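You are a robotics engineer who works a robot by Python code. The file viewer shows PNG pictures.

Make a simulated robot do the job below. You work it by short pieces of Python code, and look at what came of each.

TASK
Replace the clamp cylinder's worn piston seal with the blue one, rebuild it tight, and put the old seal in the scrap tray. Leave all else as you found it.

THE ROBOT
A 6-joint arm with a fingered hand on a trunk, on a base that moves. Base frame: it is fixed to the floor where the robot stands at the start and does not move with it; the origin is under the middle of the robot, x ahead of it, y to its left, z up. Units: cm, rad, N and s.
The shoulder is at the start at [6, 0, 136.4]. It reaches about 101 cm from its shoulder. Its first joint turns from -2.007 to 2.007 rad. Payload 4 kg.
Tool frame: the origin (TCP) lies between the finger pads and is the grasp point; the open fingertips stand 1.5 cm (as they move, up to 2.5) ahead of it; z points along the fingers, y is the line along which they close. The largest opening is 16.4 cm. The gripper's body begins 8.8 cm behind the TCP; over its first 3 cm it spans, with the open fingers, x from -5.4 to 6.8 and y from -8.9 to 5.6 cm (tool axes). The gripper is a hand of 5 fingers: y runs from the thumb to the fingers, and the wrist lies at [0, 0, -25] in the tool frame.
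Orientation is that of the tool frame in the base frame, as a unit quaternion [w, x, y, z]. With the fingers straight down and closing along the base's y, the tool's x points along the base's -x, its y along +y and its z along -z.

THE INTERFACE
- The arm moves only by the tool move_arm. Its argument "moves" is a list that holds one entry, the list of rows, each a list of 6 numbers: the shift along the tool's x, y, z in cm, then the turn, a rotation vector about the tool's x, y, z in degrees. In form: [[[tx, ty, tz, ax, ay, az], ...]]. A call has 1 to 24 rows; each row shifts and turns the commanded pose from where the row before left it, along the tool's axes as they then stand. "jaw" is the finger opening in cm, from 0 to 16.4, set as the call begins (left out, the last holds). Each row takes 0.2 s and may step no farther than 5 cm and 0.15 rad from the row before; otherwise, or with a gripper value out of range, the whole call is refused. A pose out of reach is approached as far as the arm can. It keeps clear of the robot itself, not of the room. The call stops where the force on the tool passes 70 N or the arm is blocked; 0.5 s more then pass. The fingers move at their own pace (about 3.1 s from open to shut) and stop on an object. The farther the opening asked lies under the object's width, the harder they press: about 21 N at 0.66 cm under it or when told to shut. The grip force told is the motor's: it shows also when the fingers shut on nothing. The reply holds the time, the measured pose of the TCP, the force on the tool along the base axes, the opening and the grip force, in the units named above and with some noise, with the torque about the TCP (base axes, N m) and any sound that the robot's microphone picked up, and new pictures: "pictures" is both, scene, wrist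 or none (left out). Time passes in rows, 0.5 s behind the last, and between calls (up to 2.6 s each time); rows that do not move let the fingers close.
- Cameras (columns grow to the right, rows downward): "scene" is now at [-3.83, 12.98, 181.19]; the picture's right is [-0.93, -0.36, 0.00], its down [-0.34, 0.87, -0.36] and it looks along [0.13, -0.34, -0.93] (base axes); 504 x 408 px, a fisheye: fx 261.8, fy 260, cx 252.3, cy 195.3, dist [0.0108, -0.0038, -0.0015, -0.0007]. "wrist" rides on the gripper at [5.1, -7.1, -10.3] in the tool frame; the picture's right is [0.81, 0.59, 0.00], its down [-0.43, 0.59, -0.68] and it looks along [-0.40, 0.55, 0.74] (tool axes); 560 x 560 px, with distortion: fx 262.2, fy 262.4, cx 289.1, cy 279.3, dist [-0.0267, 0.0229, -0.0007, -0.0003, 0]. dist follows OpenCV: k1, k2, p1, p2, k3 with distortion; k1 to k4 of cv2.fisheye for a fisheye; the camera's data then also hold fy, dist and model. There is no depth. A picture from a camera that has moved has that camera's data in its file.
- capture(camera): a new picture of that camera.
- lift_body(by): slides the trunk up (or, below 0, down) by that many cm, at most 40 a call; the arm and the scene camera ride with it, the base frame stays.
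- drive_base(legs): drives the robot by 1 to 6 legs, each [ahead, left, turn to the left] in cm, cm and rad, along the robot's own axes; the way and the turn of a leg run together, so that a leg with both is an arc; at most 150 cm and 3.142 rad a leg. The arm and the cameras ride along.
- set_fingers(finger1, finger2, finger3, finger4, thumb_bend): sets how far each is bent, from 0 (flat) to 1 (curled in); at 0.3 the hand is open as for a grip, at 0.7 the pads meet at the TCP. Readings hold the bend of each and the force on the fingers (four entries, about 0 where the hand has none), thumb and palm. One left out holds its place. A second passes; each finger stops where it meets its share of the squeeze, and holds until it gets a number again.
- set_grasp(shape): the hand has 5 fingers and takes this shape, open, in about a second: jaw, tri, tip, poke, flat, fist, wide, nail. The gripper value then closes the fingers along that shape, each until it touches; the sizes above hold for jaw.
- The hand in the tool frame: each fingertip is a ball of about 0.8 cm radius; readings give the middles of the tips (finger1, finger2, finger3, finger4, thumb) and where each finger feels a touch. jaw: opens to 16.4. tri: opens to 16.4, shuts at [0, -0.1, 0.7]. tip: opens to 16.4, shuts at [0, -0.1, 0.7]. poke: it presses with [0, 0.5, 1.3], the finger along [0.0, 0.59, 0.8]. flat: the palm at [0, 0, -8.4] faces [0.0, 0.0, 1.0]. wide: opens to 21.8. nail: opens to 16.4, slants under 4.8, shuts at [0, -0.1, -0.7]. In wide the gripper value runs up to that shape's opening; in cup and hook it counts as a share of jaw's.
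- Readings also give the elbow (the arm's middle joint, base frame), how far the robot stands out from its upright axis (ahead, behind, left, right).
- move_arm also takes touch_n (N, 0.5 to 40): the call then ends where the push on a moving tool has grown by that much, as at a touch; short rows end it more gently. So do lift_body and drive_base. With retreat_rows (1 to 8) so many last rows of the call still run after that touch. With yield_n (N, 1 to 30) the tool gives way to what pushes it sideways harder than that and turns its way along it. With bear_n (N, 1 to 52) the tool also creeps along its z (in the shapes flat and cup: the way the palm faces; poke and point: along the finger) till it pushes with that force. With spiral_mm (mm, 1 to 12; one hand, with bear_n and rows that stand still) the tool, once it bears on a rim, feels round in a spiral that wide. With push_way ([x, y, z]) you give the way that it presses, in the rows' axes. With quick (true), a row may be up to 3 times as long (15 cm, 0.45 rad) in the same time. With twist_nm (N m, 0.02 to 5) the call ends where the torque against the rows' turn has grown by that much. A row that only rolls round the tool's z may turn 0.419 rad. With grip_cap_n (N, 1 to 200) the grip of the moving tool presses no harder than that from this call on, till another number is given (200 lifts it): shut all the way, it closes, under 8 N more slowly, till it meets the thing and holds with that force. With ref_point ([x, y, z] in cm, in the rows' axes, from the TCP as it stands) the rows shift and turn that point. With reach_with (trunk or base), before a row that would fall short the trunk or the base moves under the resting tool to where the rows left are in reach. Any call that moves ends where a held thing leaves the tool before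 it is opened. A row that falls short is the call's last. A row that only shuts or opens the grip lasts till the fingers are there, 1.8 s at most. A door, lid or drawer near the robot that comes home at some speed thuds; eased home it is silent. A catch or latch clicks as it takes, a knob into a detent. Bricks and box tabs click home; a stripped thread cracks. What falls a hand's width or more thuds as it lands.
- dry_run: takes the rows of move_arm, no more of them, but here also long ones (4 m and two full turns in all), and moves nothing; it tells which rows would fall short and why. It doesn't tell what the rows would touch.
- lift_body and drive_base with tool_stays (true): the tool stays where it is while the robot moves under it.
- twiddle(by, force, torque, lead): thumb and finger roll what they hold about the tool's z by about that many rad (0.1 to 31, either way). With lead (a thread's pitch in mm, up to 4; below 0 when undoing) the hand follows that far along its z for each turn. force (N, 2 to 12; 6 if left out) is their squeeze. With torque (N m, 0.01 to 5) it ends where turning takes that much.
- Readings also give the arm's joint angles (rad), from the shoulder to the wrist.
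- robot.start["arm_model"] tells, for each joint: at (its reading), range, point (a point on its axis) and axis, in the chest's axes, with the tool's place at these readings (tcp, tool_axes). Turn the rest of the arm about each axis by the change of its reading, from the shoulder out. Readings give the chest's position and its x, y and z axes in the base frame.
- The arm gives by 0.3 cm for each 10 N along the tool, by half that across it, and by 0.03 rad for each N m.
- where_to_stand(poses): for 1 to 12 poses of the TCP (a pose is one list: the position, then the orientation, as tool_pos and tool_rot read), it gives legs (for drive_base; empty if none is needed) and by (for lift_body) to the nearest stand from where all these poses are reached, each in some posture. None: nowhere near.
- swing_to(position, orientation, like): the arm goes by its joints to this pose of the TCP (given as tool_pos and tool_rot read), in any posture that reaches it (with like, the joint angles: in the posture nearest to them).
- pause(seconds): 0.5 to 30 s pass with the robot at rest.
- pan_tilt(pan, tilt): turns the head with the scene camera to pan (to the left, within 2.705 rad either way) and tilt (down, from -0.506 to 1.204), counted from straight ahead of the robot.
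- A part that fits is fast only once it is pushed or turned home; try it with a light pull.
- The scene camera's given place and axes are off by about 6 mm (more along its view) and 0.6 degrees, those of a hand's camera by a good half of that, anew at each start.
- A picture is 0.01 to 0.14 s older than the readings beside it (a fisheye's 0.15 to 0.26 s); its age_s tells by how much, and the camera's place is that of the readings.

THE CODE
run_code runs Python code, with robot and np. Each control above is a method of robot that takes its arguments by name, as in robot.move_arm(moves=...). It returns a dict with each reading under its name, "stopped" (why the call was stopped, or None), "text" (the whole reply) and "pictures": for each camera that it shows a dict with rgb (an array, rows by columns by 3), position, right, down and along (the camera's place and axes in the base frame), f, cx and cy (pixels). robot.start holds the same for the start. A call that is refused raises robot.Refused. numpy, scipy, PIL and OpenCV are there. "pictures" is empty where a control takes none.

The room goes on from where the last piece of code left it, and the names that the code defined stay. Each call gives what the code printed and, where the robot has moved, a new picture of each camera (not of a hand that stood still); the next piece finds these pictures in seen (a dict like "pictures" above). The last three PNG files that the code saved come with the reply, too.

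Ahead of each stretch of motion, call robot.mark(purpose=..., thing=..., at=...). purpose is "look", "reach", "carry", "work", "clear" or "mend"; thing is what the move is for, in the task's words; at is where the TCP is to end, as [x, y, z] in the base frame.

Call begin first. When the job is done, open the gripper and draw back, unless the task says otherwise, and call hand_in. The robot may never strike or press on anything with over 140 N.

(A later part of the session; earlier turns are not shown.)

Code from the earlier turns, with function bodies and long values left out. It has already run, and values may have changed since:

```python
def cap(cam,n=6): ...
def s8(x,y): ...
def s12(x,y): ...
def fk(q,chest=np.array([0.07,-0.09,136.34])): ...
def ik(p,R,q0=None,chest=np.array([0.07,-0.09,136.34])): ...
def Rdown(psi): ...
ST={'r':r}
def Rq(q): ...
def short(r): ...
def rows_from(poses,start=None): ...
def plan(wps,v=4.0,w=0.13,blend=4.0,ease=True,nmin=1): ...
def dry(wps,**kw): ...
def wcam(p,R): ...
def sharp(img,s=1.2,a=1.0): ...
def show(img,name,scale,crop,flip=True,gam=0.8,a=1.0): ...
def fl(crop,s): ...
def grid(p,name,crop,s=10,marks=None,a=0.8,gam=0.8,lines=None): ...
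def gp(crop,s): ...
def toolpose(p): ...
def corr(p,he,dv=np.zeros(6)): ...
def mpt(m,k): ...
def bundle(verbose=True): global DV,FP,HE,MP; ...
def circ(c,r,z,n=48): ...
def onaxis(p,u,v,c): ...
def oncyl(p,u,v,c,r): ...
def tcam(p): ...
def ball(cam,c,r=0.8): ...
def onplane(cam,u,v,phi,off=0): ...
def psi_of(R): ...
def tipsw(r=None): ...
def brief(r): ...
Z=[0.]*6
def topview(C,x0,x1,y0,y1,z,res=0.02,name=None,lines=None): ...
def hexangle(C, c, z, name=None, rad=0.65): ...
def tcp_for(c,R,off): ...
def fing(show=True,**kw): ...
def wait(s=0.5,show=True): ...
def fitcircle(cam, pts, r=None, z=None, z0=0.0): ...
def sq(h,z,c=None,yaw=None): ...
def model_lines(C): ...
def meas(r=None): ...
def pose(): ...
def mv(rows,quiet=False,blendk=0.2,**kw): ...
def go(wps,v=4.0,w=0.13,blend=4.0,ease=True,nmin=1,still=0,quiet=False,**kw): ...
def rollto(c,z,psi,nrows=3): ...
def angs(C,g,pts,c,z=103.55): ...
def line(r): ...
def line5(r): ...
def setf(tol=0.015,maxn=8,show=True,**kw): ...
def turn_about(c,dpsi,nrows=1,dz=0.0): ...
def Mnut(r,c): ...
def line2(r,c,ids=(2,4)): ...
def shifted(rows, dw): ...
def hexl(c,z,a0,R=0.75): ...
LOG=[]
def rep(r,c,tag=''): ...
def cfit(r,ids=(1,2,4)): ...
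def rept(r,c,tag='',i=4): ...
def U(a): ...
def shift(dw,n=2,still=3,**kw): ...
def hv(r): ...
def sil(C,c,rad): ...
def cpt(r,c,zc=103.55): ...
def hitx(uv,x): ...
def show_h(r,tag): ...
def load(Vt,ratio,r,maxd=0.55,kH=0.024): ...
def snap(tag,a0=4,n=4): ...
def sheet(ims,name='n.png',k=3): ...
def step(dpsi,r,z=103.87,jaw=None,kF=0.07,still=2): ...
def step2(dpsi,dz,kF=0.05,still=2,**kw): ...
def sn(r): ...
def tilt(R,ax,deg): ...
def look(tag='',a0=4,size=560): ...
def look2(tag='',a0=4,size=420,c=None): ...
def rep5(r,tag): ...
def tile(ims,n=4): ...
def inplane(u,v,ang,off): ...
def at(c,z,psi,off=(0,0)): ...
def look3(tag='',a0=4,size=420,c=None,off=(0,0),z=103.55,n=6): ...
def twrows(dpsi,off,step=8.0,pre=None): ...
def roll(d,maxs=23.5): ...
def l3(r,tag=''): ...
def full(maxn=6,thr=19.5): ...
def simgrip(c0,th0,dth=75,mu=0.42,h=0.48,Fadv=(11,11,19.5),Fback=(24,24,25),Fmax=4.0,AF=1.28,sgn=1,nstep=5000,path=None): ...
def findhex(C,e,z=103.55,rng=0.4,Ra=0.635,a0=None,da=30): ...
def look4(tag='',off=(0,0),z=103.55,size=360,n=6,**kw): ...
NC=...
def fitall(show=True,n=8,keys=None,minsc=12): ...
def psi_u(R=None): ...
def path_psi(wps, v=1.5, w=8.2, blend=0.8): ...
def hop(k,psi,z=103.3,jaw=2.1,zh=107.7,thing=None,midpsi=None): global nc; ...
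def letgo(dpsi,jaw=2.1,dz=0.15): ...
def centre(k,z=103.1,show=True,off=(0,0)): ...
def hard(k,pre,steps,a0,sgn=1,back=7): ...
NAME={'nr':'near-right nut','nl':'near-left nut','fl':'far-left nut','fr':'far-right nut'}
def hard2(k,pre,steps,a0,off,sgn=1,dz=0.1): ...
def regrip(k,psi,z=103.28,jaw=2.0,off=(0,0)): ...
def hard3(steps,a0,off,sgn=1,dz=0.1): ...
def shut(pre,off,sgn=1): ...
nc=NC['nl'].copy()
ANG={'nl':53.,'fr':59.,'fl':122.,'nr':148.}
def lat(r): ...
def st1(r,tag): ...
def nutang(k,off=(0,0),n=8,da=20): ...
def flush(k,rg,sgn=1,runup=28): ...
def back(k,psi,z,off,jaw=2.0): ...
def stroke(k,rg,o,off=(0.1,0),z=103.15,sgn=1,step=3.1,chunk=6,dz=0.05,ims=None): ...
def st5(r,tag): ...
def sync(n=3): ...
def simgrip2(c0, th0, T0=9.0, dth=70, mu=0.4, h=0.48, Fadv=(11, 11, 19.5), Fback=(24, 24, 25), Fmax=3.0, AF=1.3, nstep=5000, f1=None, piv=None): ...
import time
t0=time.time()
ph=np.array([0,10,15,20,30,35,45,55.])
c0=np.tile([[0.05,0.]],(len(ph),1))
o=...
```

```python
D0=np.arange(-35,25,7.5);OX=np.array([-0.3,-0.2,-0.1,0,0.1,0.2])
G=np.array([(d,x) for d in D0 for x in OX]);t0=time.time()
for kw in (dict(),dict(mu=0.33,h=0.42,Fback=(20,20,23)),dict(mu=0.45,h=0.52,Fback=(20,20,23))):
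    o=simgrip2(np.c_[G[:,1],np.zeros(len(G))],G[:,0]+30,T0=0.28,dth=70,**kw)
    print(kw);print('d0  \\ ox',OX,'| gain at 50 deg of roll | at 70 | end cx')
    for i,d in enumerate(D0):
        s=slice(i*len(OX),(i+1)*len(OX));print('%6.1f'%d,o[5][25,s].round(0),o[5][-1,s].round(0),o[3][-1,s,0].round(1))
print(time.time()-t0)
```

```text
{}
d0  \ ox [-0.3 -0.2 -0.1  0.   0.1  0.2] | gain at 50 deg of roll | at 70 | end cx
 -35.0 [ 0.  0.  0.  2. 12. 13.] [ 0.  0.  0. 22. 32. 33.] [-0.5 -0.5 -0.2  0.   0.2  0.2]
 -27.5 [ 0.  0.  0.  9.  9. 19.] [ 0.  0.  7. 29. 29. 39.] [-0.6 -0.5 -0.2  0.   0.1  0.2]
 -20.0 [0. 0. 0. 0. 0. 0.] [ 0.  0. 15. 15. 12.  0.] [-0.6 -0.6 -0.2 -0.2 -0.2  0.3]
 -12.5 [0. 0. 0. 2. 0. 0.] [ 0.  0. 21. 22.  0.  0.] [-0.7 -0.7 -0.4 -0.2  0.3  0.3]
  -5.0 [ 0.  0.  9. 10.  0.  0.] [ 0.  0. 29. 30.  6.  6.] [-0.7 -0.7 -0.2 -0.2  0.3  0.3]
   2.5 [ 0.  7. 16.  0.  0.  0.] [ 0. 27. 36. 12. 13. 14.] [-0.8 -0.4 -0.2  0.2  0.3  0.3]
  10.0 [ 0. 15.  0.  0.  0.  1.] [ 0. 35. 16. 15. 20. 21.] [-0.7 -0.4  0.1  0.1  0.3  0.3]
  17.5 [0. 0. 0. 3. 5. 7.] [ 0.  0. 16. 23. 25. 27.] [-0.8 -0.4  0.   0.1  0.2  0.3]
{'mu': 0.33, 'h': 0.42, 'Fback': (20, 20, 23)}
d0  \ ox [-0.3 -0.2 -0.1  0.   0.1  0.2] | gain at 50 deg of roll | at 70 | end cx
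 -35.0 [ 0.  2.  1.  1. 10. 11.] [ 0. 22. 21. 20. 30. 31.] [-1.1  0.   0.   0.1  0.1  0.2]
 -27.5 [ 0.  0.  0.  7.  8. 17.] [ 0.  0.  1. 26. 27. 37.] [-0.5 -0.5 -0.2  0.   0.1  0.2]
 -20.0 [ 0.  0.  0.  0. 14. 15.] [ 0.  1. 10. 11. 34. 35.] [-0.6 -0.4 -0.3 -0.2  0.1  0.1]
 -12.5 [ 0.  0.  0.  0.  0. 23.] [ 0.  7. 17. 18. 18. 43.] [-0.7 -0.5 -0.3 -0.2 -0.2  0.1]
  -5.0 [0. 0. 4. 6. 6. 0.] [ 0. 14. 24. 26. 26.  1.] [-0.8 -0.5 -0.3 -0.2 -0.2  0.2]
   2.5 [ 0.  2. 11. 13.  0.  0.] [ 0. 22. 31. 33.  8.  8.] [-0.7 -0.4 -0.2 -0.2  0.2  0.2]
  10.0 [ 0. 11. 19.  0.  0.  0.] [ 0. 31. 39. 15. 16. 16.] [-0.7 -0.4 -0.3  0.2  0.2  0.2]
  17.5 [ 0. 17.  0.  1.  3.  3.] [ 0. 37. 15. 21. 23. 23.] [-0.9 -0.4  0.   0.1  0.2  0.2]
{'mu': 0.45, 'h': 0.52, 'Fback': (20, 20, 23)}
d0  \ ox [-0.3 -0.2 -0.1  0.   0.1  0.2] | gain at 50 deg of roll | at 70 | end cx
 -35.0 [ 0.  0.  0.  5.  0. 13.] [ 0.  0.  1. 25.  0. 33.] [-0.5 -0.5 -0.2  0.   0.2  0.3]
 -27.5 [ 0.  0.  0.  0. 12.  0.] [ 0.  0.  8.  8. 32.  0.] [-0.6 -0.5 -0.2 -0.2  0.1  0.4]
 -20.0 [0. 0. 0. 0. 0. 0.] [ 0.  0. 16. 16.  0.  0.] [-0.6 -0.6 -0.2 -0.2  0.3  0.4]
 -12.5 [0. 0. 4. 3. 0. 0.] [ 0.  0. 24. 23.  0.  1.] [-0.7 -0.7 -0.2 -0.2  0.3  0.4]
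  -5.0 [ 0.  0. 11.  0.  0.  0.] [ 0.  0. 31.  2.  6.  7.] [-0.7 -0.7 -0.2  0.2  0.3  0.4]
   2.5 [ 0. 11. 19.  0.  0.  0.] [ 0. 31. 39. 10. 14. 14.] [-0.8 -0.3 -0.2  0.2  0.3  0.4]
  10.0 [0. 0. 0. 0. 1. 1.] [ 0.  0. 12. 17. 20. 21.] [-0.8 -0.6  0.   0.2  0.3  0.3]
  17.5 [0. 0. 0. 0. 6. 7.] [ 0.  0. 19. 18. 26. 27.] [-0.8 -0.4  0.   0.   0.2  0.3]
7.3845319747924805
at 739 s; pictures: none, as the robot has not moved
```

```python
def simgrip3(c0,th0,T0=9.,dth=70,mu=0.40,h=0.0,rho0=0.6,Fadv=(11,11,19.5),Fback=(24,24,25),Fmax=3.0,AF=1.30,nstep=4200,f1=None,piv=None,kl=18.,ks=100.,k=165.,path=None,ext0=None):
    # fingertips: a segment of half-width h, rounded by rho0 (sampled as 1 or 3 discs; the deepest counts)
    c0=np.array(c0,float);M=len(c0);th0=np.radians(np.array(th0,float))*np.ones(M)
    ang=np.radians([54,126,270]);e=np.stack([np.cos(ang),np.sin(ang)],1);t=np.stack([-e[:,1],e[:,0]],1)
    Ra=AF/2;hw=Ra*np.tan(np.pi/6);kt=165.;hs=np.array([0.]) if h==0 else np.linspace(-h,h,5)
    def contact(rho,s,c,th):
        Q=rho[...,None,None]*e[None,:,None,:]+(s[...,None]+hs)[...,None]*t[None,:,None,:]-c[:,None,None]
        a=np.arctan2(Q[...,1],Q[...,0]);fa=th[:,None,None]+np.round((a-th[:,None,None])/(np.pi/3))*np.pi/3
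        N=np.stack([np.cos(fa),np.sin(fa)],-1);Tt=np.stack([-N[...,1],N[...,0]],-1)
        P=Ra*N+np.clip((Q*Tt).sum(-1),-hw,hw)[...,None]*Tt;D=Q-P;d=np.linalg.norm(D,axis=-1)
        j=d.argmin(-1)[...,None];g=lambda A:np.take_along_axis(A,j[...,None],2)[:,:,0]
        dm=np.take_along_axis(d,j,2)[...,0];return rho0-dm,g(D)/dm[...,None],g(P)
    s=np.zeros((M,3));rho=np.full((M,3),2.2)
    for i in range(12): rho=rho+contact(rho,s,c0,th0)[0]
    rho+=0.01;m=rho.copy();u=np.zeros((M,2));Fadv=np.array(Fadv,float);Fback=np.array(Fback,float)
    ft=np.zeros((M,3));out=[];nclose=1500;dt=1/900.;th=th0.copy();dq=np.zeros((M,3,2));c=c0.copy();gain=np.zeros(M);T=np.zeros(M);roll_=0.
    e1=np.array([np.cos(np.radians(342)),np.sin(np.radians(342))]);m1=np.zeros(M);F1=np.zeros(M);Fp=np.zeros(M);npv=np.array([-0.85,0.53])
    for it in range(nclose+nstep):
        w0=0 if it<nclose else np.radians(dth)/nstep;roll_+=w0
        g=np.clip(T-np.array(T0)*100,0,None)*0.0002;gain+=g;w=w0-g;th=th+w
        cn=c0+u;dc=cn-c;c=cn
        pen,n,rr=contact(rho,s,c,th);fn=k*np.clip(pen,0,None);tt=np.stack([-n[...,1],n[...,0]],-1)
        rel=dc[:,None]+w[:,None,None]*np.stack([-rr[...,1],rr[...,0]],-1)-dq
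        ft=np.clip(ft+kt*(rel*tt).sum(-1),-mu*fn,mu*fn)
        Ff=fn[...,None]*n+ft[...,None]*tt;T=(rr[...,0]*Ff[...,1]-rr[...,1]*Ff[...,0]).sum(1)
        Fr=(Ff*e).sum(-1);Fl=(Ff*t).sum(-1);sp=ks*(rho-m)
        lat=np.array([kl,kl,100.])*s+130*np.sign(s)*np.clip(abs(s)-0.3,0,None)
        drho=(Fr-sp)*dt;ds=(Fl-lat)*dt;rho=rho+drho;s=s+ds;dq=drho[...,None]*e+ds[...,None]*t
        m=m-0.0004*(sp<Fadv*min(1,0.1+it/1100))+np.clip(sp-Fback,0,None)/ks*0.1
        ext=np.zeros((M,2))
        if f1 is not None:
            if it==nclose-400: m1=c@e1+f1[2]
            if it>=nclose-400:
                F1=np.clip(60*(c@e1-m1),0,None);m1=m1-0.0008*(F1<f1[0])+np.clip(F1-f1[1],0,None)/60*0.1;ext-=F1[:,None]*e1
        if piv is not None:
            Fp=np.clip(60*(3.0*(roll_-np.radians(piv))-c@npv),0,None);ext+=Fp[:,None]*npv
        ub=u-(0 if path is None else path*min(1,max(0,np.degrees(roll_)/25.)))
        nu=np.linalg.norm(ub,axis=1,keepdims=True)+1e-9;u=u+(ext-Ff.sum(1)-ub/nu*np.minimum(20*nu,Fmax))*dt*0.5
        if it>=nclose and (it-nclose)%(nstep//35)==0: out.append((np.degrees(th),T/100,np.linalg.norm(Ff,axis=-1),c.copy(),s.copy(),np.degrees(gain),F1.copy(),Fp.copy()))
    return [np.array(x) for x in zip(*out)]
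d0=np.array([6,24,16,-15.]);c0=np.array([[0,0],[.1,0],[0.03,0],[0,0]])
for kw in (dict(),dict(h=0.2,rho0=0.5),dict(kl=8,mu=0.45)):
    o=simgrip3(c0,d0+30,dth=77,**kw);print(kw)
    for j in range(4):
        print('  d0',d0[j],' '.join('%.0f:%.2f(%.1f,%.1f)'%(o[0][i,j]-30,o[1][i,j],o[4][i,j,0],o[4][i,j,1]) for i in range(9,35,2)))
        i=o[1][:,j].argmax();print('       peak F',o[2][i,j].round(0),'c',o[3][i,j].round(2))
```

```text
{}
  d0 6.0 26:0.08(0.3,0.1) 30:0.11(0.3,0.2) 35:0.14(0.3,0.2) 39:0.17(0.3,0.3) 43:0.20(0.3,0.3) 48:0.23(0.3,0.3) 52:0.23(0.3,0.3) 57:0.23(0.3,0.4) 61:0.06(-0.0,0.3) 65:0.11(-0.0,0.3) 70:0.15(0.0,0.4) 74:0.15(0.1,0.4) 79:0.06(0.1,0.3)
       peak F [16. 14. 28.] c [-0.27 -0.01]
  d0 24.0 44:0.01(0.2,0.1) 48:0.04(0.2,0.2) 53:0.06(0.3,0.2) 57:0.09(0.3,0.3) 61:0.13(0.3,0.3) 66:0.18(0.3,0.3) 70:0.24(0.4,0.3) 75:-0.00(0.3,0.1) 79:0.01(0.3,0.0) 83:0.03(0.3,0.0) 88:-0.02(0.3,0.0) 92:-0.00(0.1,0.0) 97:-0.00(0.1,0.0)
       peak F [18. 13. 26.] c [0.31 0.04]
  d0 16.0 36:0.09(0.3,0.2) 40:-0.01(0.3,0.2) 45:0.02(0.3,0.2) 49:0.04(0.3,0.3) 53:0.07(0.3,0.3) 58:0.10(0.3,0.3) 62:0.14(0.3,0.3) 67:0.19(0.3,0.3) 71:0.12(0.3,0.3) 75:-0.00(0.3,0.1) 80:0.01(0.3,0.0) 84:0.02(0.3,0.0) 89:-0.02(0.2,0.0)
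       peak F [18. 14. 25.] c [ 0.32 -0.  ]
  d0 -15.0 5:0.10(0.3,0.3) 9:0.12(0.3,0.3) 14:0.13(0.1,0.3) 18:0.16(0.2,0.3) 22:0.20(0.2,0.4) 27:0.15(0.3,0.3) 31:0.11(0.3,0.3) 36:0.15(0.3,0.3) 40:0.20(0.3,0.3) 44:0.25(0.3,0.3) 49:0.28(0.3,0.3) 53:0.29(0.3,0.4) 58:0.27(-0.0,0.4)
       peak F [11. 32. 32.] c [-0.42  0.09]
{'h': 0.2, 'rho0': 0.5}
  d0 6.0 26:0.12(0.3,0.2) 30:0.12(0.3,0.3) 35:0.08(0.3,0.3) 39:0.16(0.3,0.3) 43:0.15(0.3,0.3) 48:0.15(0.3,0.3) 52:0.08(0.3,0.3) 57:0.12(0.3,0.3) 61:0.25(0.3,0.3) 65:0.28(0.3,0.3) 70:0.28(0.4,0.3) 74:0.23(0.4,0.3) 79:0.02(0.3,0.3)
       peak F [22. 15. 27.] c [ 0.3  -0.02]
  d0 24.0 44:0.06(0.3,0.2) 48:0.04(0.3,0.3) 53:0.07(0.3,0.3) 57:0.10(0.3,0.3) 61:0.22(0.3,0.3) 66:0.25(0.3,0.3) 70:0.24(0.3,0.3) 75:0.24(0.3,0.3) 79:0.20(0.3,0.3) 83:0.03(0.3,0.1) 88:0.03(0.3,0.0) 92:-0.02(0.2,0.0) 97:-0.00(0.1,0.0)
       peak F [19. 15. 24.] c [ 0.27 -0.03]
  d0 16.0 36:0.06(0.3,0.2) 40:0.08(0.3,0.2) 45:0.07(0.3,0.3) 49:0.06(0.3,0.3) 53:0.08(0.3,0.3) 58:0.12(0.3,0.3) 62:0.22(0.3,0.3) 67:0.23(0.3,0.3) 71:0.24(0.3,0.3) 75:0.22(0.4,0.3) 80:0.02(0.3,0.2) 84:0.02(0.3,0.0) 89:0.01(0.3,0.0)
       peak F [21. 15. 26.] c [ 0.35 -0.05]
  d0 -15.0 5:0.12(0.2,0.3) 9:0.16(0.3,0.3) 14:0.15(0.3,0.3) 18:0.14(0.3,0.3) 22:0.13(0.2,0.3) 27:0.17(0.3,0.3) 31:0.15(0.3,0.3) 36:0.18(0.3,0.3) 40:0.24(0.3,0.3) 44:0.27(0.3,0.3) 49:0.21(0.3,0.3) 53:0.19(0.3,0.3) 58:0.16(0.2,0.3)
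       peak F [12. 21. 28.] c [-0.4  -0.07]
{'kl': 8, 'mu': 0.45}
  d0 6.0 26:0.07(0.3,0.3) 30:0.10(0.3,0.3) 35:0.14(0.3,0.3) 39:0.17(0.3,0.3) 43:0.20(0.4,0.3) 48:0.24(0.4,0.3) 52:0.25(0.4,0.4) 57:0.24(0.3,0.4) 61:0.23(0.3,0.4) 65:0.10(0.2,0.4) 70:0.14(0.2,0.4) 74:0.17(0.3,0.4) 79:0.08(0.3,0.3)
       peak F [17. 14. 29.] c [-0.26 -0.01]
  d0 24.0 44:-0.01(0.3,0.2) 48:0.01(0.3,0.3) 53:0.05(0.3,0.3) 57:0.09(0.3,0.3) 61:0.13(0.3,0.3) 66:0.18(0.4,0.3) 70:0.23(0.4,0.3) 75:0.06(0.4,0.3) 79:0.01(0.3,0.2) 83:0.03(0.3,0.1) 88:0.04(0.3,0.1) 92:-0.01(0.3,0.0) 97:-0.01(0.2,0.0)
       peak F [19. 15. 27.] c [0.29 0.03]
  d0 16.0 36:0.07(0.3,0.3) 40:0.11(0.3,0.3) 45:0.00(0.3,0.3) 49:0.03(0.3,0.3) 53:0.07(0.3,0.3) 58:0.10(0.3,0.3) 62:0.14(0.4,0.3) 67:0.19(0.4,0.4) 71:0.24(0.4,0.4) 75:-0.01(0.3,0.2) 80:0.01(0.3,0.2) 84:0.03(0.3,0.1) 89:-0.01(0.3,0.0)
       peak F [19. 15. 26.] c [0.31 0.01]
  d0 -15.0 5:0.09(0.3,0.3) 9:0.13(0.3,0.3) 14:0.14(0.3,0.4) 18:0.16(0.3,0.4) 22:0.20(0.3,0.4) 27:0.16(0.3,0.4) 31:0.11(0.3,0.3) 36:0.15(0.3,0.3) 40:0.20(0.3,0.3) 44:0.24(0.4,0.4) 49:0.29(0.4,0.4) 53:0.30(0.3,0.4) 58:0.31(0.3,0.4)
       peak F [15. 30. 35.] c [-0.42 -0.04]
at 739 s; pictures: none, as the robot has not moved
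```

```python
D0=np.arange(-35,25,7.5);OX=np.array([-0.25,-0.15,-0.05,0.05,0.15])
G=np.array([(d,x) for d in D0 for x in OX]);t0=time.time();acc=[]
for kw in (dict(),dict(h=0.2,rho0=0.5),dict(h=0.12,rho0=0.55,mu=0.35,Fback=(21,21,24),Fmax=4.5)):
    o=simgrip3(np.c_[G[:,1],np.zeros(len(G))],G[:,0]+30,T0=0.23,dth=73,**kw);o2=simgrip3(np.c_[G[:,1],np.zeros(len(G))],G[:,0]+30,dth=73,**kw)
    print(kw);print('d0  \\ ox',OX,'| gain at 58 deg of roll | at 73 | end cx | peak')
    for i,d in enumerate(D0):
        s=slice(i*len(OX),(i+1)*len(OX));print('%6.1f'%d,o[5][28,s].round(0),o[5][-1,s].round(0),o[3][-1,s,0].round(1),o2[1][:,s].max(0).round(2))
print(time.time()-t0)
```

```text
{}
d0  \ ox [-0.25 -0.15 -0.05  0.05  0.15] | gain at 58 deg of roll | at 73 | end cx | peak
 -35.0 [20. 11. 11. 12.  0.] [33. 23. 23. 25.  0.] [-0.4  0.1  0.2  0.3  1.2] [0.25 0.31 0.29 0.26 0.22]
 -27.5 [ 0.  0. 16. 18. 19.] [ 0.  0. 29. 30. 32.] [-1.2 -0.3  0.1  0.2  0.3] [0.22 0.24 0.29 0.28 0.25]
 -20.0 [ 0.  0.  0. 14. 24.] [ 0.  0.  6. 26. 36.] [-0.9 -0.5 -0.3  0.   0.2] [0.15 0.22 0.27 0.28 0.26]
 -12.5 [ 0.  0.  0.  2. 21.] [ 0.  0.  9. 15. 33.] [-1.  -1.  -0.4 -0.3  0.1] [0.13 0.17 0.25 0.3  0.27]
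  -5.0 [0. 0. 0. 9. 8.] [ 0.  0.  0. 21. 20.] [-1.2 -1.1 -1.  -0.3 -0.2] [0.16 0.2  0.23 0.29 0.26]
   2.5 [ 0.  3.  4. 12.  0.] [ 0. 14. 14. 25.  0.] [-1.2 -0.5 -0.4 -0.2  1. ] [0.2  0.25 0.26 0.25 0.15]
  10.0 [11.  9.  0.  0.  0.] [23. 22.  0. 11.  0.] [-0.5 -0.4 -0.3  0.2  1.3] [0.27 0.26 0.23 0.3  0.12]
  17.5 [17.  0.  5.  0.  0.] [29.  0. 18.  0.  0.] [-0.4 -0.4  0.2  1.2  1.2] [0.27 0.22 0.31 0.2  0.18]
{'h': 0.2, 'rho0': 0.5}
d0  \ ox [-0.25 -0.15 -0.05  0.05  0.15] | gain at 58 deg of roll | at 73 | end cx | peak
 -35.0 [ 0.  0. 18. 19.  1.] [ 0.  0. 31. 32.  1.] [-0.6 -0.4  0.1  0.2  1.3] [0.15 0.18 0.29 0.26 0.24]
 -27.5 [0. 0. 0. 2. 1.] [0. 0. 7. 2. 1.] [-0.6 -0.5 -0.3  0.2  0.9] [0.2  0.24 0.29 0.25 0.23]
 -20.0 [0. 0. 2. 0. 0.] [ 0.  0. 13.  0.  0.] [-0.7 -0.6 -0.4  0.2  0.7] [0.19 0.22 0.28 0.21 0.2 ]
 -12.5 [ 0.  0.  6. 10.  0.] [ 0.  0. 18. 22.  0.] [-1.  -1.  -0.4 -0.3  0.4] [0.18 0.21 0.25 0.3  0.2 ]
  -5.0 [ 0.  0. 13. 16.  0.] [ 0.  0. 25. 29.  0.] [-1.1 -1.  -0.4 -0.3  0.5] [0.19 0.21 0.26 0.26 0.21]
   2.5 [0. 5. 7. 0. 0.] [ 0.  5.  7. 10.  0.] [-1.3 -1.  -0.2  0.3  0.6] [0.21 0.24 0.24 0.25 0.21]
  10.0 [1. 0. 8. 1. 0.] [ 1.  0. 20. 14.  0.] [-1.3 -0.4  0.2  0.4  1.1] [0.24 0.23 0.29 0.23 0.2 ]
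  17.5 [ 0. 13. 13.  8.  0.] [ 0. 25. 26. 20.  0.] [-0.6  0.1  0.2  0.4  1.3] [0.22 0.27 0.26 0.24 0.2 ]
{'h': 0.12, 'rho0': 0.55, 'mu': 0.35, 'Fback': (21, 21, 24), 'Fmax': 4.5}
d0  \ ox [-0.25 -0.15 -0.05  0.05  0.15] | gain at 58 deg of roll | at 73 | end cx | peak
 -35.0 [ 0.  0. 15.  0.  0.] [ 0.  0. 27.  0.  0.] [-1.1 -0.3  0.1  1.2  1.3] [0.2  0.21 0.27 0.24 0.2 ]
 -27.5 [ 0.  0.  0. 21.  0.] [ 0.  0.  3. 33.  0.] [-0.6 -0.5 -0.2  0.2  1.3] [0.18 0.23 0.27 0.24 0.21]
 -20.0 [0. 0. 0. 0. 0.] [ 0.  0. 11.  0.  0.] [-0.7 -0.6 -0.3  0.3  0.7] [0.16 0.21 0.29 0.2  0.19]
 -12.5 [0. 0. 1. 5. 0.] [ 0.  0.  1. 17.  0.] [-1.  -0.9 -0.7 -0.2  0.6] [0.15 0.19 0.23 0.27 0.18]
  -5.0 [ 0.  0.  7. 13.  0.] [ 0.  0. 20. 25.  0.] [-1.2 -1.1 -0.4 -0.3  0.5] [0.16 0.2  0.24 0.27 0.17]
   2.5 [ 0.  1. 11.  0.  0.] [ 0.  1. 23.  8.  0.] [-1.3 -1.2 -0.4  0.2  0.9] [0.19 0.23 0.24 0.29 0.15]
  10.0 [0. 0. 2. 0. 0.] [ 0.  0. 14.  0.  0.] [-1.3 -1.2  0.1  1.   1.1] [0.22 0.22 0.31 0.19 0.16]
  17.5 [ 0.  0. 10.  0.  0.] [ 0.  0. 22.  0.  0.] [-1.3 -0.3  0.2  1.2  1.3] [0.22 0.18 0.26 0.21 0.17]
6.069536447525024
at 739 s; pictures: none, as the robot has not moved
```

```python
robot.mark(purpose='reach',thing='near-left nut',at=[float(nc[0]),float(nc[1]),103.25])
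r=mv([Z,[0,0,0,0,0,3],[0,0,-0.15,0,0,5]],jaw=2.3,quiet=True)
r=go([at(nc,104.5,-26)],v=0.6,w=0.14,ease=False,quiet=True);st1(r,'up')
r=robot.set_grasp(shape='nail');ST['r']=r
r=mv([Z]*12,jaw=2.1,quiet=True);st1(r,'nail')
r=go([at(nc,103.55,-50),at(nc,103.27,-63)],v=0.5,w=0.1,blend=0.1,ease=True,quiet=True,still=1);st1(r,'down')
ANG['nl']=57.
im,o,d=nutang('nl',da=20);print(ANG,o,d,ST['cmd'][0]);sheet([im],k=1)
print(toolpose(cap('wrist',10))[0])
```

```text
up t742 ps-26 z104.43 M0.01 Ft[0.9, 0.1, -1.0] w2.44 gf0.2 ff[0.0, 0.0, 0.1] lag[-1, 2] r[1.86, 2.0, 1.98] 
  nail t749 ps-26 z104.43 M0.03 Ft[-0.7, -0.0, 0.5] w2.14 gf0.0 ff[0.0, 0.0, 0.0] lag[1, -3] r[1.88, 1.86, 1.91] 
  down t750 ps-63 z103.37 M-0.04 Ft[-0.7, 0.7, -0.4] w2.14 gf0.1 ff[0.1, 0.0, 0.1] lag[1, -1] r[1.88, 1.74, 1.91] 
{'nl': 57.0, 'fr': 59.0, 'fl': 122.0, 'nr': 148.0} [ 0.02721234 -0.05347406] 0.0 [ 54.696 -17.378 103.29 ]
[ 54.69365489 -17.51194454 103.26318264]
at 751 s; pictures: scene, wrist, n.png
```

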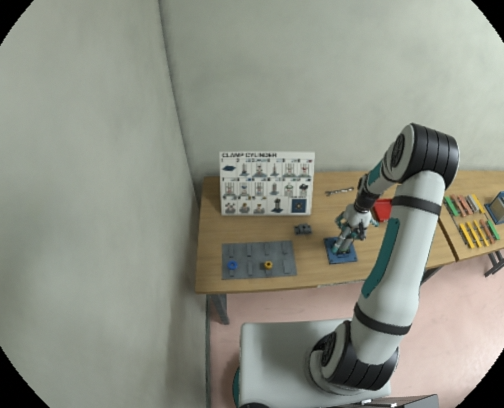

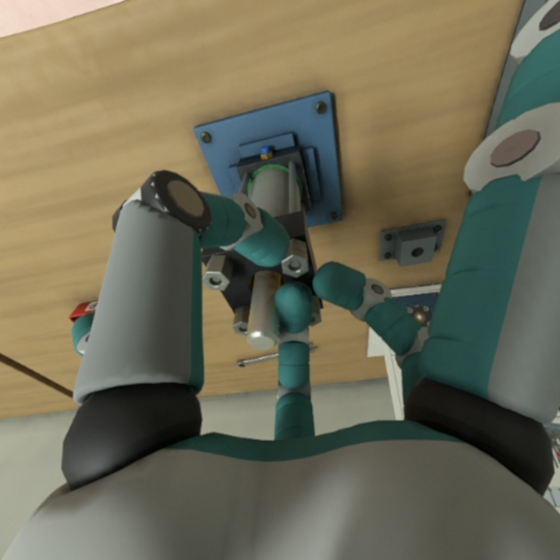

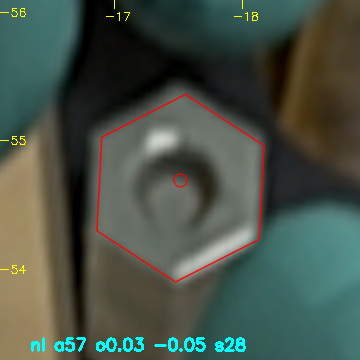

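```python
def stroke2(k,pre,end,sgn=1,first=40,chunk=10,step=5.1,wt=0.78,look=True,tmax=None):
    robot.mark(purpose='work',thing=NAME[k]+(' (undo)' if sgn>0 else ' (tighten)'),at=[float(nc[0]),float(nc[1]),103.25])
    r=mv([list(pre)+[0,0,0]]+[Z]*9,jaw=0.0,grip_cap_n=200,quiet=True);up=0
    if r['grasp_force']<9 and r['grip_width']>0.8: r=mv([[0,0,-0.05,0,0,-sgn*1.5]]*2+[Z]*6,quiet=True);up=0.1
    r=full(2,17);st1(r,'grip');ims=[]
    if r['grasp_force']<12 or r['grip_width']<0.5: return r,ims
    dz=float(np.clip((wt-r['grip_width'])*0.7,-0.12,0.08))+(0.5*up if r['grip_width']>0.84 else 0)
    r=mv(twrows(sgn*first,(0,0),8.1,pre=[0,0,dz]),quiet=True);st1(r,'run')
    if look: ims.append(look3('run',a0=ANG[k],size=360))
    while (end-psi_u())*sgn>2.5:
        t=np.array(r['fingertips'])
        if r['stopped'] or r['grip_width']<0.5 or np.hypot(*r['force'][:2])>8 or r['grasp_force']<15 or np.hypot(t[[1,2],0],t[[1,2],1]).max()>1.75 or min(r['finger forces'][i] for i in(1,2,4))<3: break
        r=mv(twrows(sgn*min(chunk,(end-psi_u())*sgn),(0,0),step),quiet=True);st1(r,'tw')
        if look: ims.append(look3('tw',a0=ANG[k],size=360))
    return r,ims
r,ims=stroke2('nl',[0.06,-0.04,0.0],15);sheet(ims,k=3)
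```

```text
grip t754 ps-63 z103.43 M0.04 Ft[-0.2, 0.7, -2.7] w0.51 gf20.8 ff[13.7, 11.2, 19.7] lag[2, 1] r[1.22, 1.13, 1.13] 
  run t755 ps-23 z103.42 M-0.10 Ft[-0.7, 0.1, -5.7] w0.45 gf21.1 ff[14.7, 13.4, 23.8] lag[20, 12] r[1.28, 1.2, 1.27]
at 755 s; pictures: scene, wrist, n.png
```

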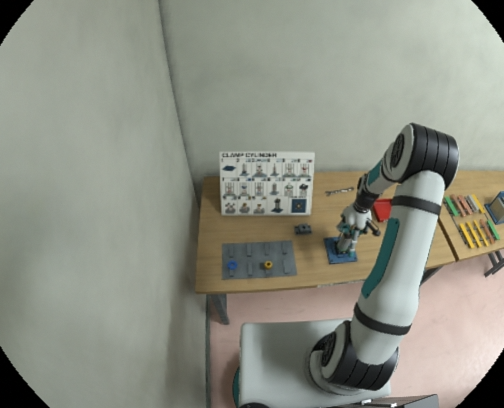

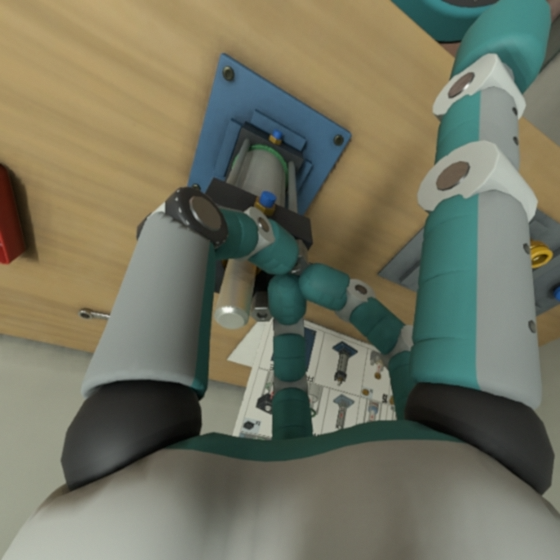

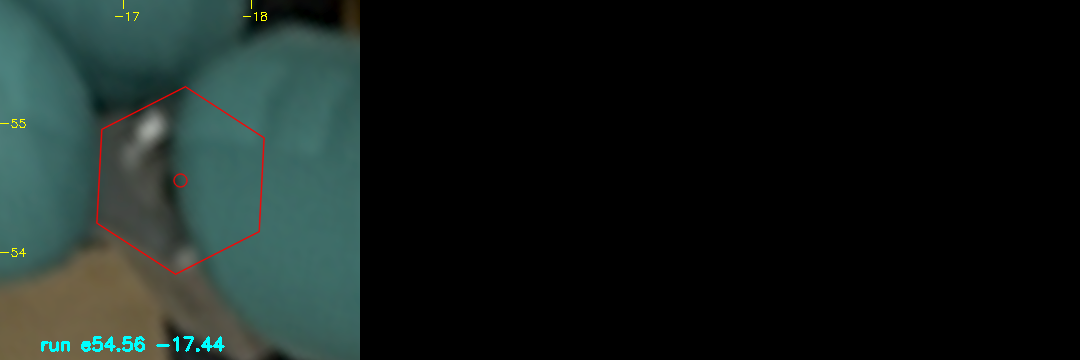

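```python
print(ST['r']['touch'],ST['r']['fingertips'])
def more(k,steps,sgn=1,step=5.1,dz=0.0):
    ims=[];r=ST['r']
    for i,a in enumerate(steps):
        t=np.array(r['fingertips'])
        if r['stopped'] or np.hypot(*r['force'][:2])>8 or r['grasp_force']<15 or np.hypot(t[[1,2],0],t[[1,2],1]).max()>1.75 or min(r['finger forces'][i] for i in(1,2,4))<3: break
        r=mv(twrows(sgn*a,(0,0),step,pre=[0,0,dz if i==0 else 0]),quiet=True);st1(r,'tw');ims.append(look3('tw',a0=ANG[k],size=360))
    if ims: sheet(ims,k=4)
    return r
r=more('nl',[10,10,9,9],dz=0.05)
```

```text
[None, [0.37, 0.58, 0.1], [-0.55, 0.47, -0.04], None, [0.13, -0.7, 0.2]] [[9.48, -3.09, 0.28], [0.35, 1.23, -0.63], [-0.9, 0.8, -0.61], [-8.95, -2.89, 0.46], [-0.08, -1.27, -0.55]]
  tw t756 ps-13 z103.48 M-0.14 Ft[-1.7, 0.8, -6.7] w0.45 gf20.7 ff[17.0, 12.5, 21.9] lag[20, 12] r[1.21, 1.17, 1.27] 
  tw t756 ps-3 z103.48 M-0.14 Ft[-2.8, 0.8, -6.4] w0.48 gf21.2 ff[20.9, 9.9, 24.7] lag[18, 15] r[1.33, 0.93, 1.21] 
  tw t757 ps6 z103.53 M-0.16 Ft[-3.0, 1.2, -5.8] w0.48 gf21.3 ff[21.7, 9.7, 24.3] lag[10, 2] r[1.38, 0.93, 1.12] 
  tw t758 ps15 z103.48 M-0.17 Ft[-3.3, 2.7, -7.4] w0.47 gf21.0 ff[23.3, 8.9, 22.8] lag[10, 2] r[1.38, 0.93, 1.12]
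at 758 s; pictures: scene, wrist, n.png
```

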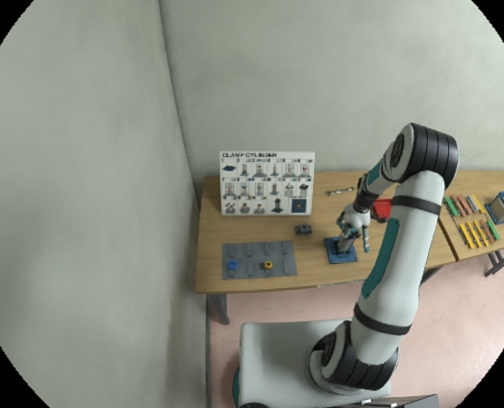

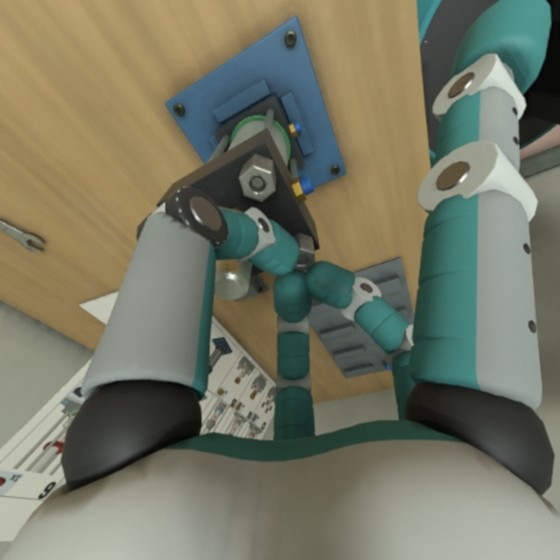

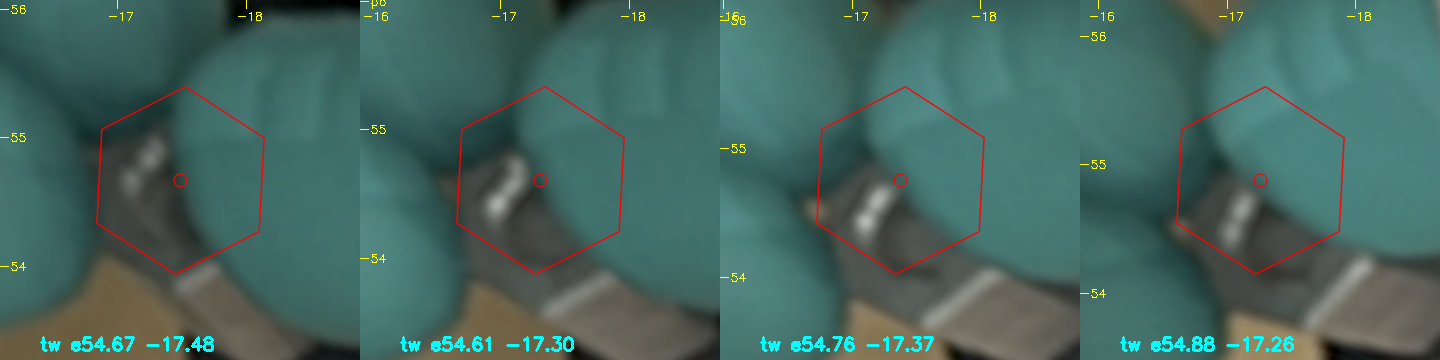

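```python
def back2(k,psi,z=103.3,jaw=2.0,sgn=1,zr=103.5):
    robot.mark(purpose='reach',thing=NAME[k],at=[float(NC[k][0]),float(NC[k][1]),z])
    p0=psi_u();p,R=pose()
    r=mv([[0,0,0,0,0,sgn*2],[0,0,-max(zr-p[2],0)/2,0,0,sgn*2],[0,0,-max(zr-p[2],0)/2,0,0,sgn*2]],jaw=jaw,quiet=True,blendk=0)
    r=go([at(NC[k],zr,p0+(psi-p0)*0.7),at(NC[k],z,psi)],v=0.5,w=0.147,blend=0.05,ease=False,quiet=True);st1(r,'back');return r
print(ST['cmd'][0])
ANG['nl']=77.
r=back2('nl',-63)
im,o,d=nutang('nl',da=20);print(ANG,o,d,ST['cmd'][0]);sheet([im],k=1)
```

```text
[ 54.6443407  -17.35815325 103.18804711]
  back t763 ps-63 z103.35 M0.00 Ft[0.1, 0.0, -0.2] w2.01 gf0.0 ff[0.0, 0.2, 0.0] lag[0, -3] r[1.84, 1.75, 1.8] 
{'nl': 75.0, 'fr': 59.0, 'fl': 122.0, 'nr': 148.0} [ 0.08125005 -0.11575156] -2.0 [ 54.734 -17.382 103.31 ]
at 763 s; pictures: scene, wrist, n.png
```

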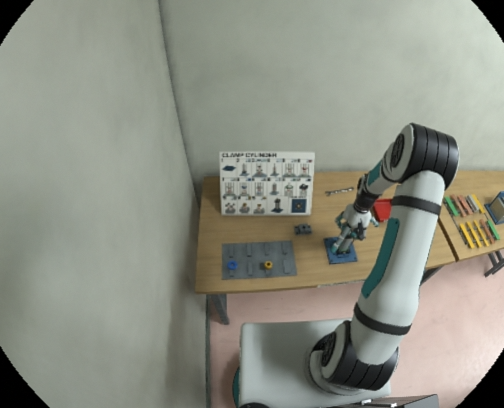

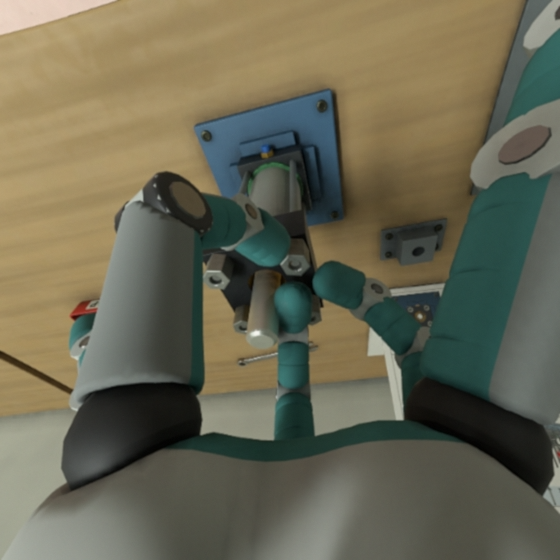

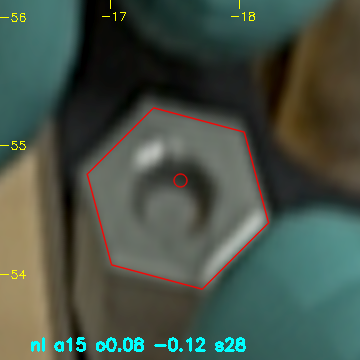

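```python
def stroke2(k,pre,end,sgn=1,first=36,chunk=14,step=5.1,wt=0.56,look=True):
    robot.mark(purpose='work',thing=NAME[k]+(' (undo)' if sgn>0 else ' (tighten)'),at=[float(nc[0]),float(nc[1]),103.3])
    r=mv([list(pre)+[0,0,0]]+[Z]*9,jaw=0.0,grip_cap_n=200,quiet=True);up=0
    if r['grasp_force']<9 and r['grip_width']>0.8: r=mv([[0,0,-0.05,0,0,-sgn*1.5]]*2+[Z]*6,quiet=True);up=0.1
    r=full(2,17);st1(r,'grip');ims=[]
    def ok(r):
        t=np.array(r['fingertips'])
        return not(r['stopped'] or np.hypot(*r['force'][:2])>8 or r['grasp_force']<12 or np.hypot(t[[1,2],0],t[[1,2],1]).max()>1.75 or min(r['finger forces'][i] for i in(1,2,4))<3)
    if not ok(r): return r,ims
    dz=float(np.clip(0.1+(wt-r['grip_width'])*0.6,-0.1,0.14))+(0.5*up if r['grip_width']>0.84 else 0)
    r=mv(twrows(sgn*first,(0,0),8.1,pre=[0,0,dz]),quiet=True);st1(r,'run')
    if look: ims.append(look3('run',a0=ANG[k],size=360))
    while (end-psi_u())*sgn>2.5 and ok(r):
        r=mv(twrows(sgn*min(chunk,(end-psi_u())*sgn),(0,0),step),quiet=True);st1(r,'tw')
        if look: ims.append(look3('tw',a0=ANG[k],size=360))
    return r,ims
r,ims=stroke2('nl',[0.08,-0.1,0.0],15);sheet(ims,k=4)
```

```text
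grip t766 ps-63 z103.26 M0.01 Ft[-0.3, -0.1, 0.0] w0.41 gf21.2 ff[0.1, 0.0, 0.0] lag[-6, 5] r[0.85, 0.76, 0.51] 
Traceback (most recent call last):
  File "code250", line 17, in <module>
    r,ims=stroke2('nl',[0.08,-0.1,0.0],15);sheet(ims,k=4)
                                           ~~~~~^^^^^^^^^
  File "code106", line 8, in sheet
    Image.fromarray(np.vstack([np.hstack(ims[i:i+k]) for i in range(0,len(ims),k)])).save(name)
                    ~~~~~~~~~^^^^^^^^^^^^^^^^^^^^^^^^^^^^^^^^^^^^^^^^^^^^^^^^^^^^^^
ValueError: need at least one array to concatenate
at 765 s; pictures: scene, wrist
```

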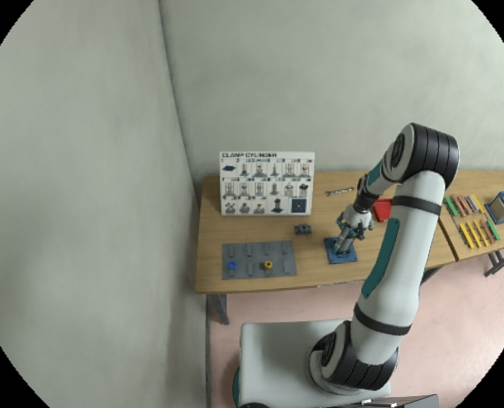

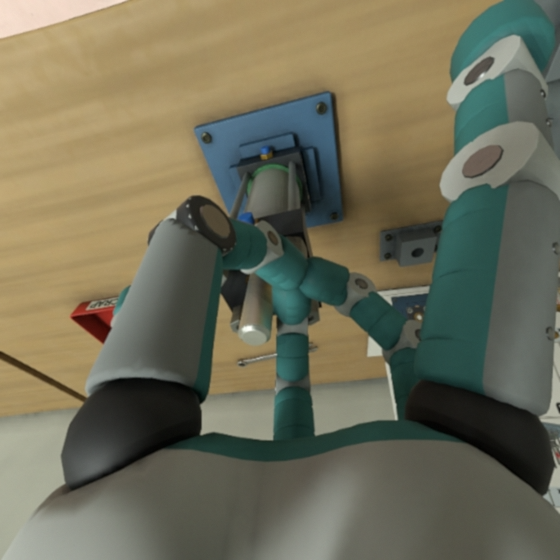

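```python
robot.mark(purpose='mend',thing='near-left nut (grip again, lower)',at=[float(nc[0]),float(nc[1]),103.22])
r=mv([Z,Z,Z,[0,0,0.09,0,0,0]],jaw=2.0,quiet=True,blendk=0);st1(r,'open');print(ST['cmd'][0])
r,ims=stroke2('nl',[0,0,0.0],15)
if ims: sheet(ims,k=4)
```

```text
open t767 ps-63 z103.21 M0.00 Ft[-0.0, 1.1, 0.2] w2.03 gf0.1 ff[0.1, 0.0, 0.0] lag[-1, -1] r[1.82, 1.75, 1.79] 
[ 54.62287478 -17.36700879 103.21001398]
  grip t770 ps-63 z103.29 M0.01 Ft[-0.5, 3.0, -2.1] w0.33 gf19.4 ff[0.0, 0.0, 0.0] lag[-9, 19] r[0.88, 0.94, 0.53]
at 770 s; pictures: scene, wrist
```

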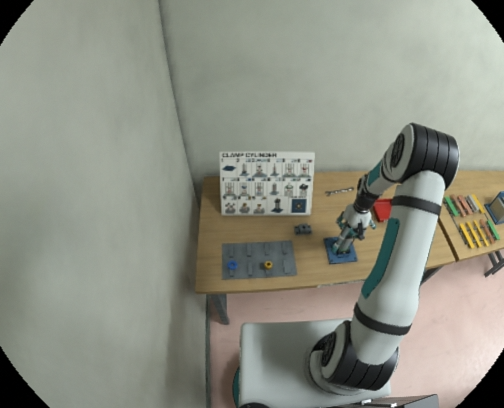

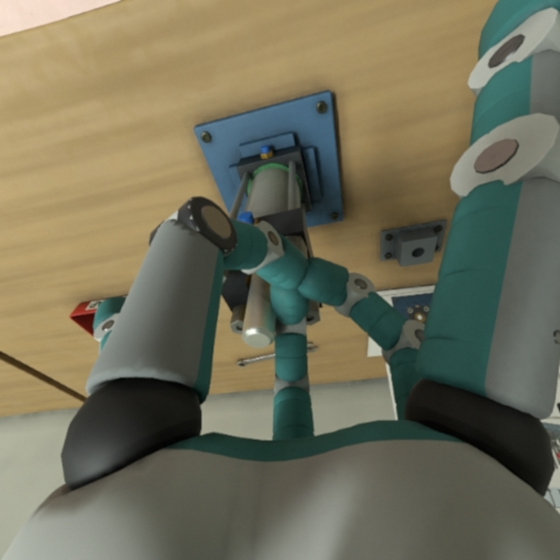

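```python
print(ST['r']['fingertips'],ST['r'].get('touch'),ST['r']['bend'])
r=mv([Z,Z,Z],jaw=2.0,quiet=True,blendk=0);st1(r,'open');print(ST['cmd'][0],r['fingertips'],r['chest position'])
for i in range(2):
    pt,Rc,ang,x=fitall(n=10);print(pt.round(2),ang,x.round(2))
```

```text
[[9.9, -3.23, 0.03], [0.62, 0.63, -0.97], [-0.77, 0.54, -0.89], [-10.22, -3.3, -0.23], [0.05, -0.53, -1.11]] None [0.18, 0.76, 0.75, 0.16, 0.95]
  open t772 ps-63 z103.31 M0.03 Ft[-0.5, -0.0, 0.3] w2.0 gf0.1 ff[0.0, 0.1, 0.0] lag[0, 3] r[1.74, 1.81, 1.81] 
[ 54.62287478 -17.36700879 103.21001398] [[11.17, -3.75, -1.13], [1.02, 1.41, -0.67], [-1.13, 1.42, -0.63], [-11.15, -3.75, -0.96], [-0.03, -1.81, -0.8]] [0.25, 0.04, 136.41]
[ 54.55 -17.35 103.2 ] {'nr': 20, 'nl': 18, 'fl': 4, 'fr': 0} [ 0.05 -0.06  0.09]
[ 54.54 -17.35 103.21] {'nr': 20, 'nl': 18, 'fl': 4, 'fr': 56} [ 0.06 -0.06  0.08]
at 772 s; pictures: scene, wrist, n.png
```

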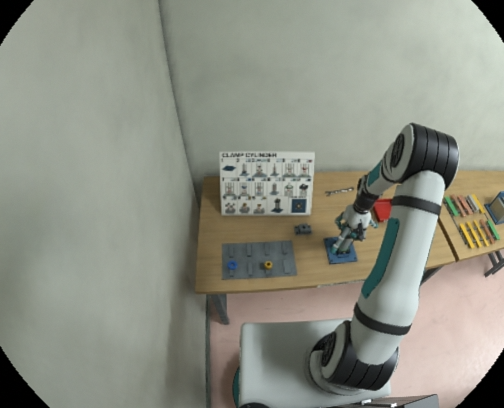

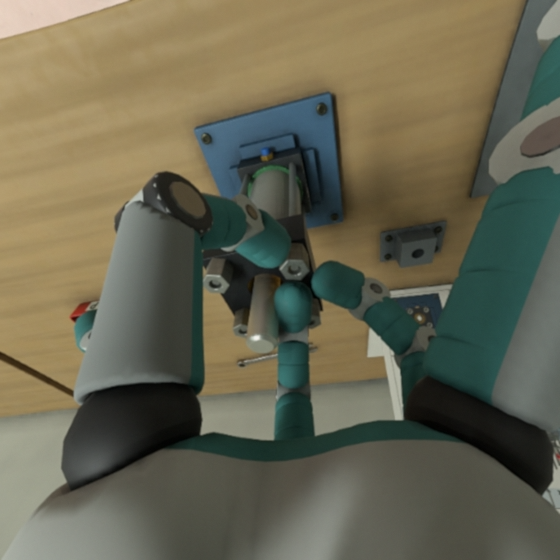

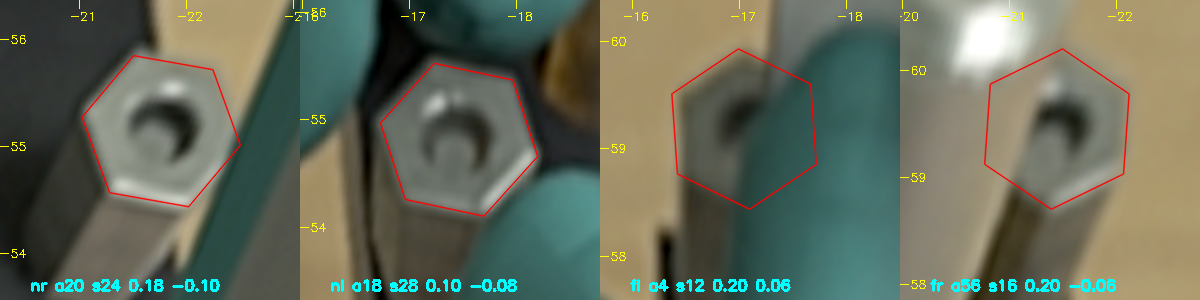

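```python
ANG['nl']=78.
d=Rc.T@np.array([*(NC['nl']-pt[:2]),0]);print(d)
r=mv([[d[0]+0.02,d[1],0.09,0,0,0]],quiet=True,blendk=0);st1(r,'ctr')
ST['cmd']=(np.array([*NC['nl'],103.13]),ST['cmd'][1])
r,ims=stroke2('nl',[0,0,0.0],15)
if ims: sheet(ims,k=4)
```

```text
[-0.10396593  0.14717866  0.00025458]
  ctr t772 ps-63 z103.21 M-0.01 Ft[-0.6, -0.6, 1.0] w2.0 gf0.1 ff[0.0, 0.0, 0.0] lag[0, 3] r[1.74, 1.81, 1.81] 
  grip t778 ps-60 z103.33 M-0.01 Ft[0.6, -1.5, -2.2] w0.76 gf19.6 ff[9.6, 8.9, 16.9] lag[7, 7] r[1.23, 1.18, 1.19] 
  run t779 ps-24 z103.37 M-0.11 Ft[0.3, 0.5, -2.9] w0.78 gf21.1 ff[13.4, 12.5, 21.7] lag[19, 15] r[1.23, 1.28, 1.19] 
  tw t780 ps-10 z103.38 M-0.10 Ft[0.8, -0.4, -5.0] w0.78 gf20.8 ff[14.5, 11.9, 21.2] lag[12, 0] r[1.27, 1.15, 1.19] 
  tw t781 ps4 z103.43 M-0.18 Ft[-2.5, 2.5, -1.5] w0.77 gf21.3 ff[17.6, 10.8, 18.9] lag[15, 7] r[1.31, 1.07, 1.19] 
  tw t782 ps15 z103.37 M-0.15 Ft[-3.2, 2.0, -4.2] w0.72 gf21.8 ff[19.8, 10.8, 19.4] lag[15, 0] r[1.31, 0.99, 1.19]
at 782 s; pictures: scene, wrist, n.png
```

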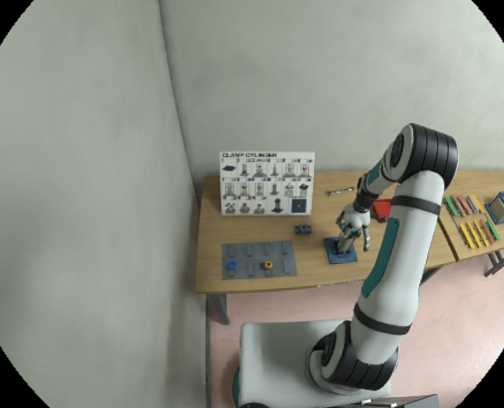

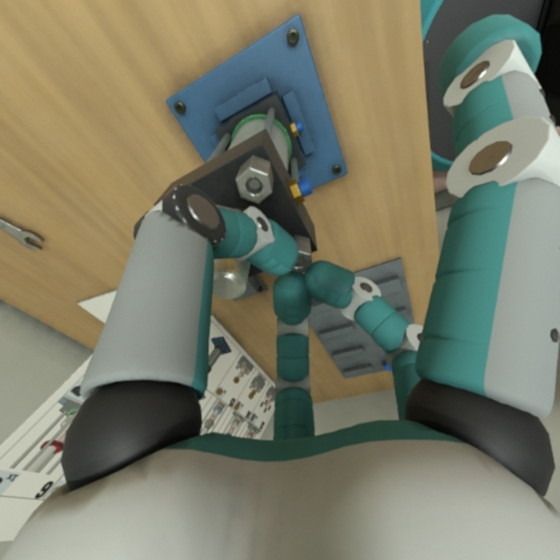

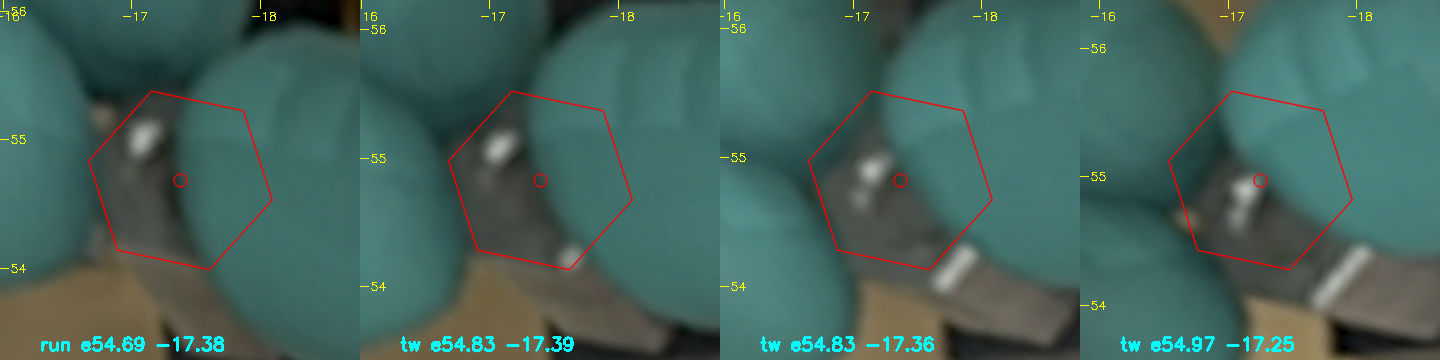

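```python
r=mv([[0,0,0,0,0,2],[0,0,-0.1,0,0,3],[0,0,-0.2,0,0,4]],jaw=2.0,quiet=True,blendk=0);st1(r,'open');print(ST['cmd'][0])
r=hop('fr',-100,z=103.3,jaw=2.0,midpsi=-10)
pt,Rc,ang,x=fitall(n=10);print(pt.round(2),ang,x.round(2),ST['cmd'][0])
im,o,d=nutang('fr',da=20);print(ANG,o,d)
```

```text
open t784 ps6 z103.61 M-0.03 Ft[0.1, 0.1, 0.5] w1.87 gf0.1 ff[0.1, 0.0, 0.0] lag[3, -2] r[1.82, 1.46, 1.88] 
[ 54.73129081 -17.36467157 103.59767921]
at fr t787.9 p[0.13, -0.07, 103.33] psi-100 F[-0.2, 0.4, -0.4] Mz-0.01 w1.94 gf0.0 ff[0.0, 0.1, 0.0] 
[ 59.35 -21.42 103.14] {'nr': 20, 'nl': 16, 'fl': 4, 'fr': 0} [-0.06 -0.    0.19] [ 59.286 -21.394 103.306]
{'nl': 78.0, 'fr': 57.0, 'fl': 122.0, 'nr': 148.0} [0.00432661 0.14135383] -2.0
at 788 s; pictures: scene, wrist, n.png
```

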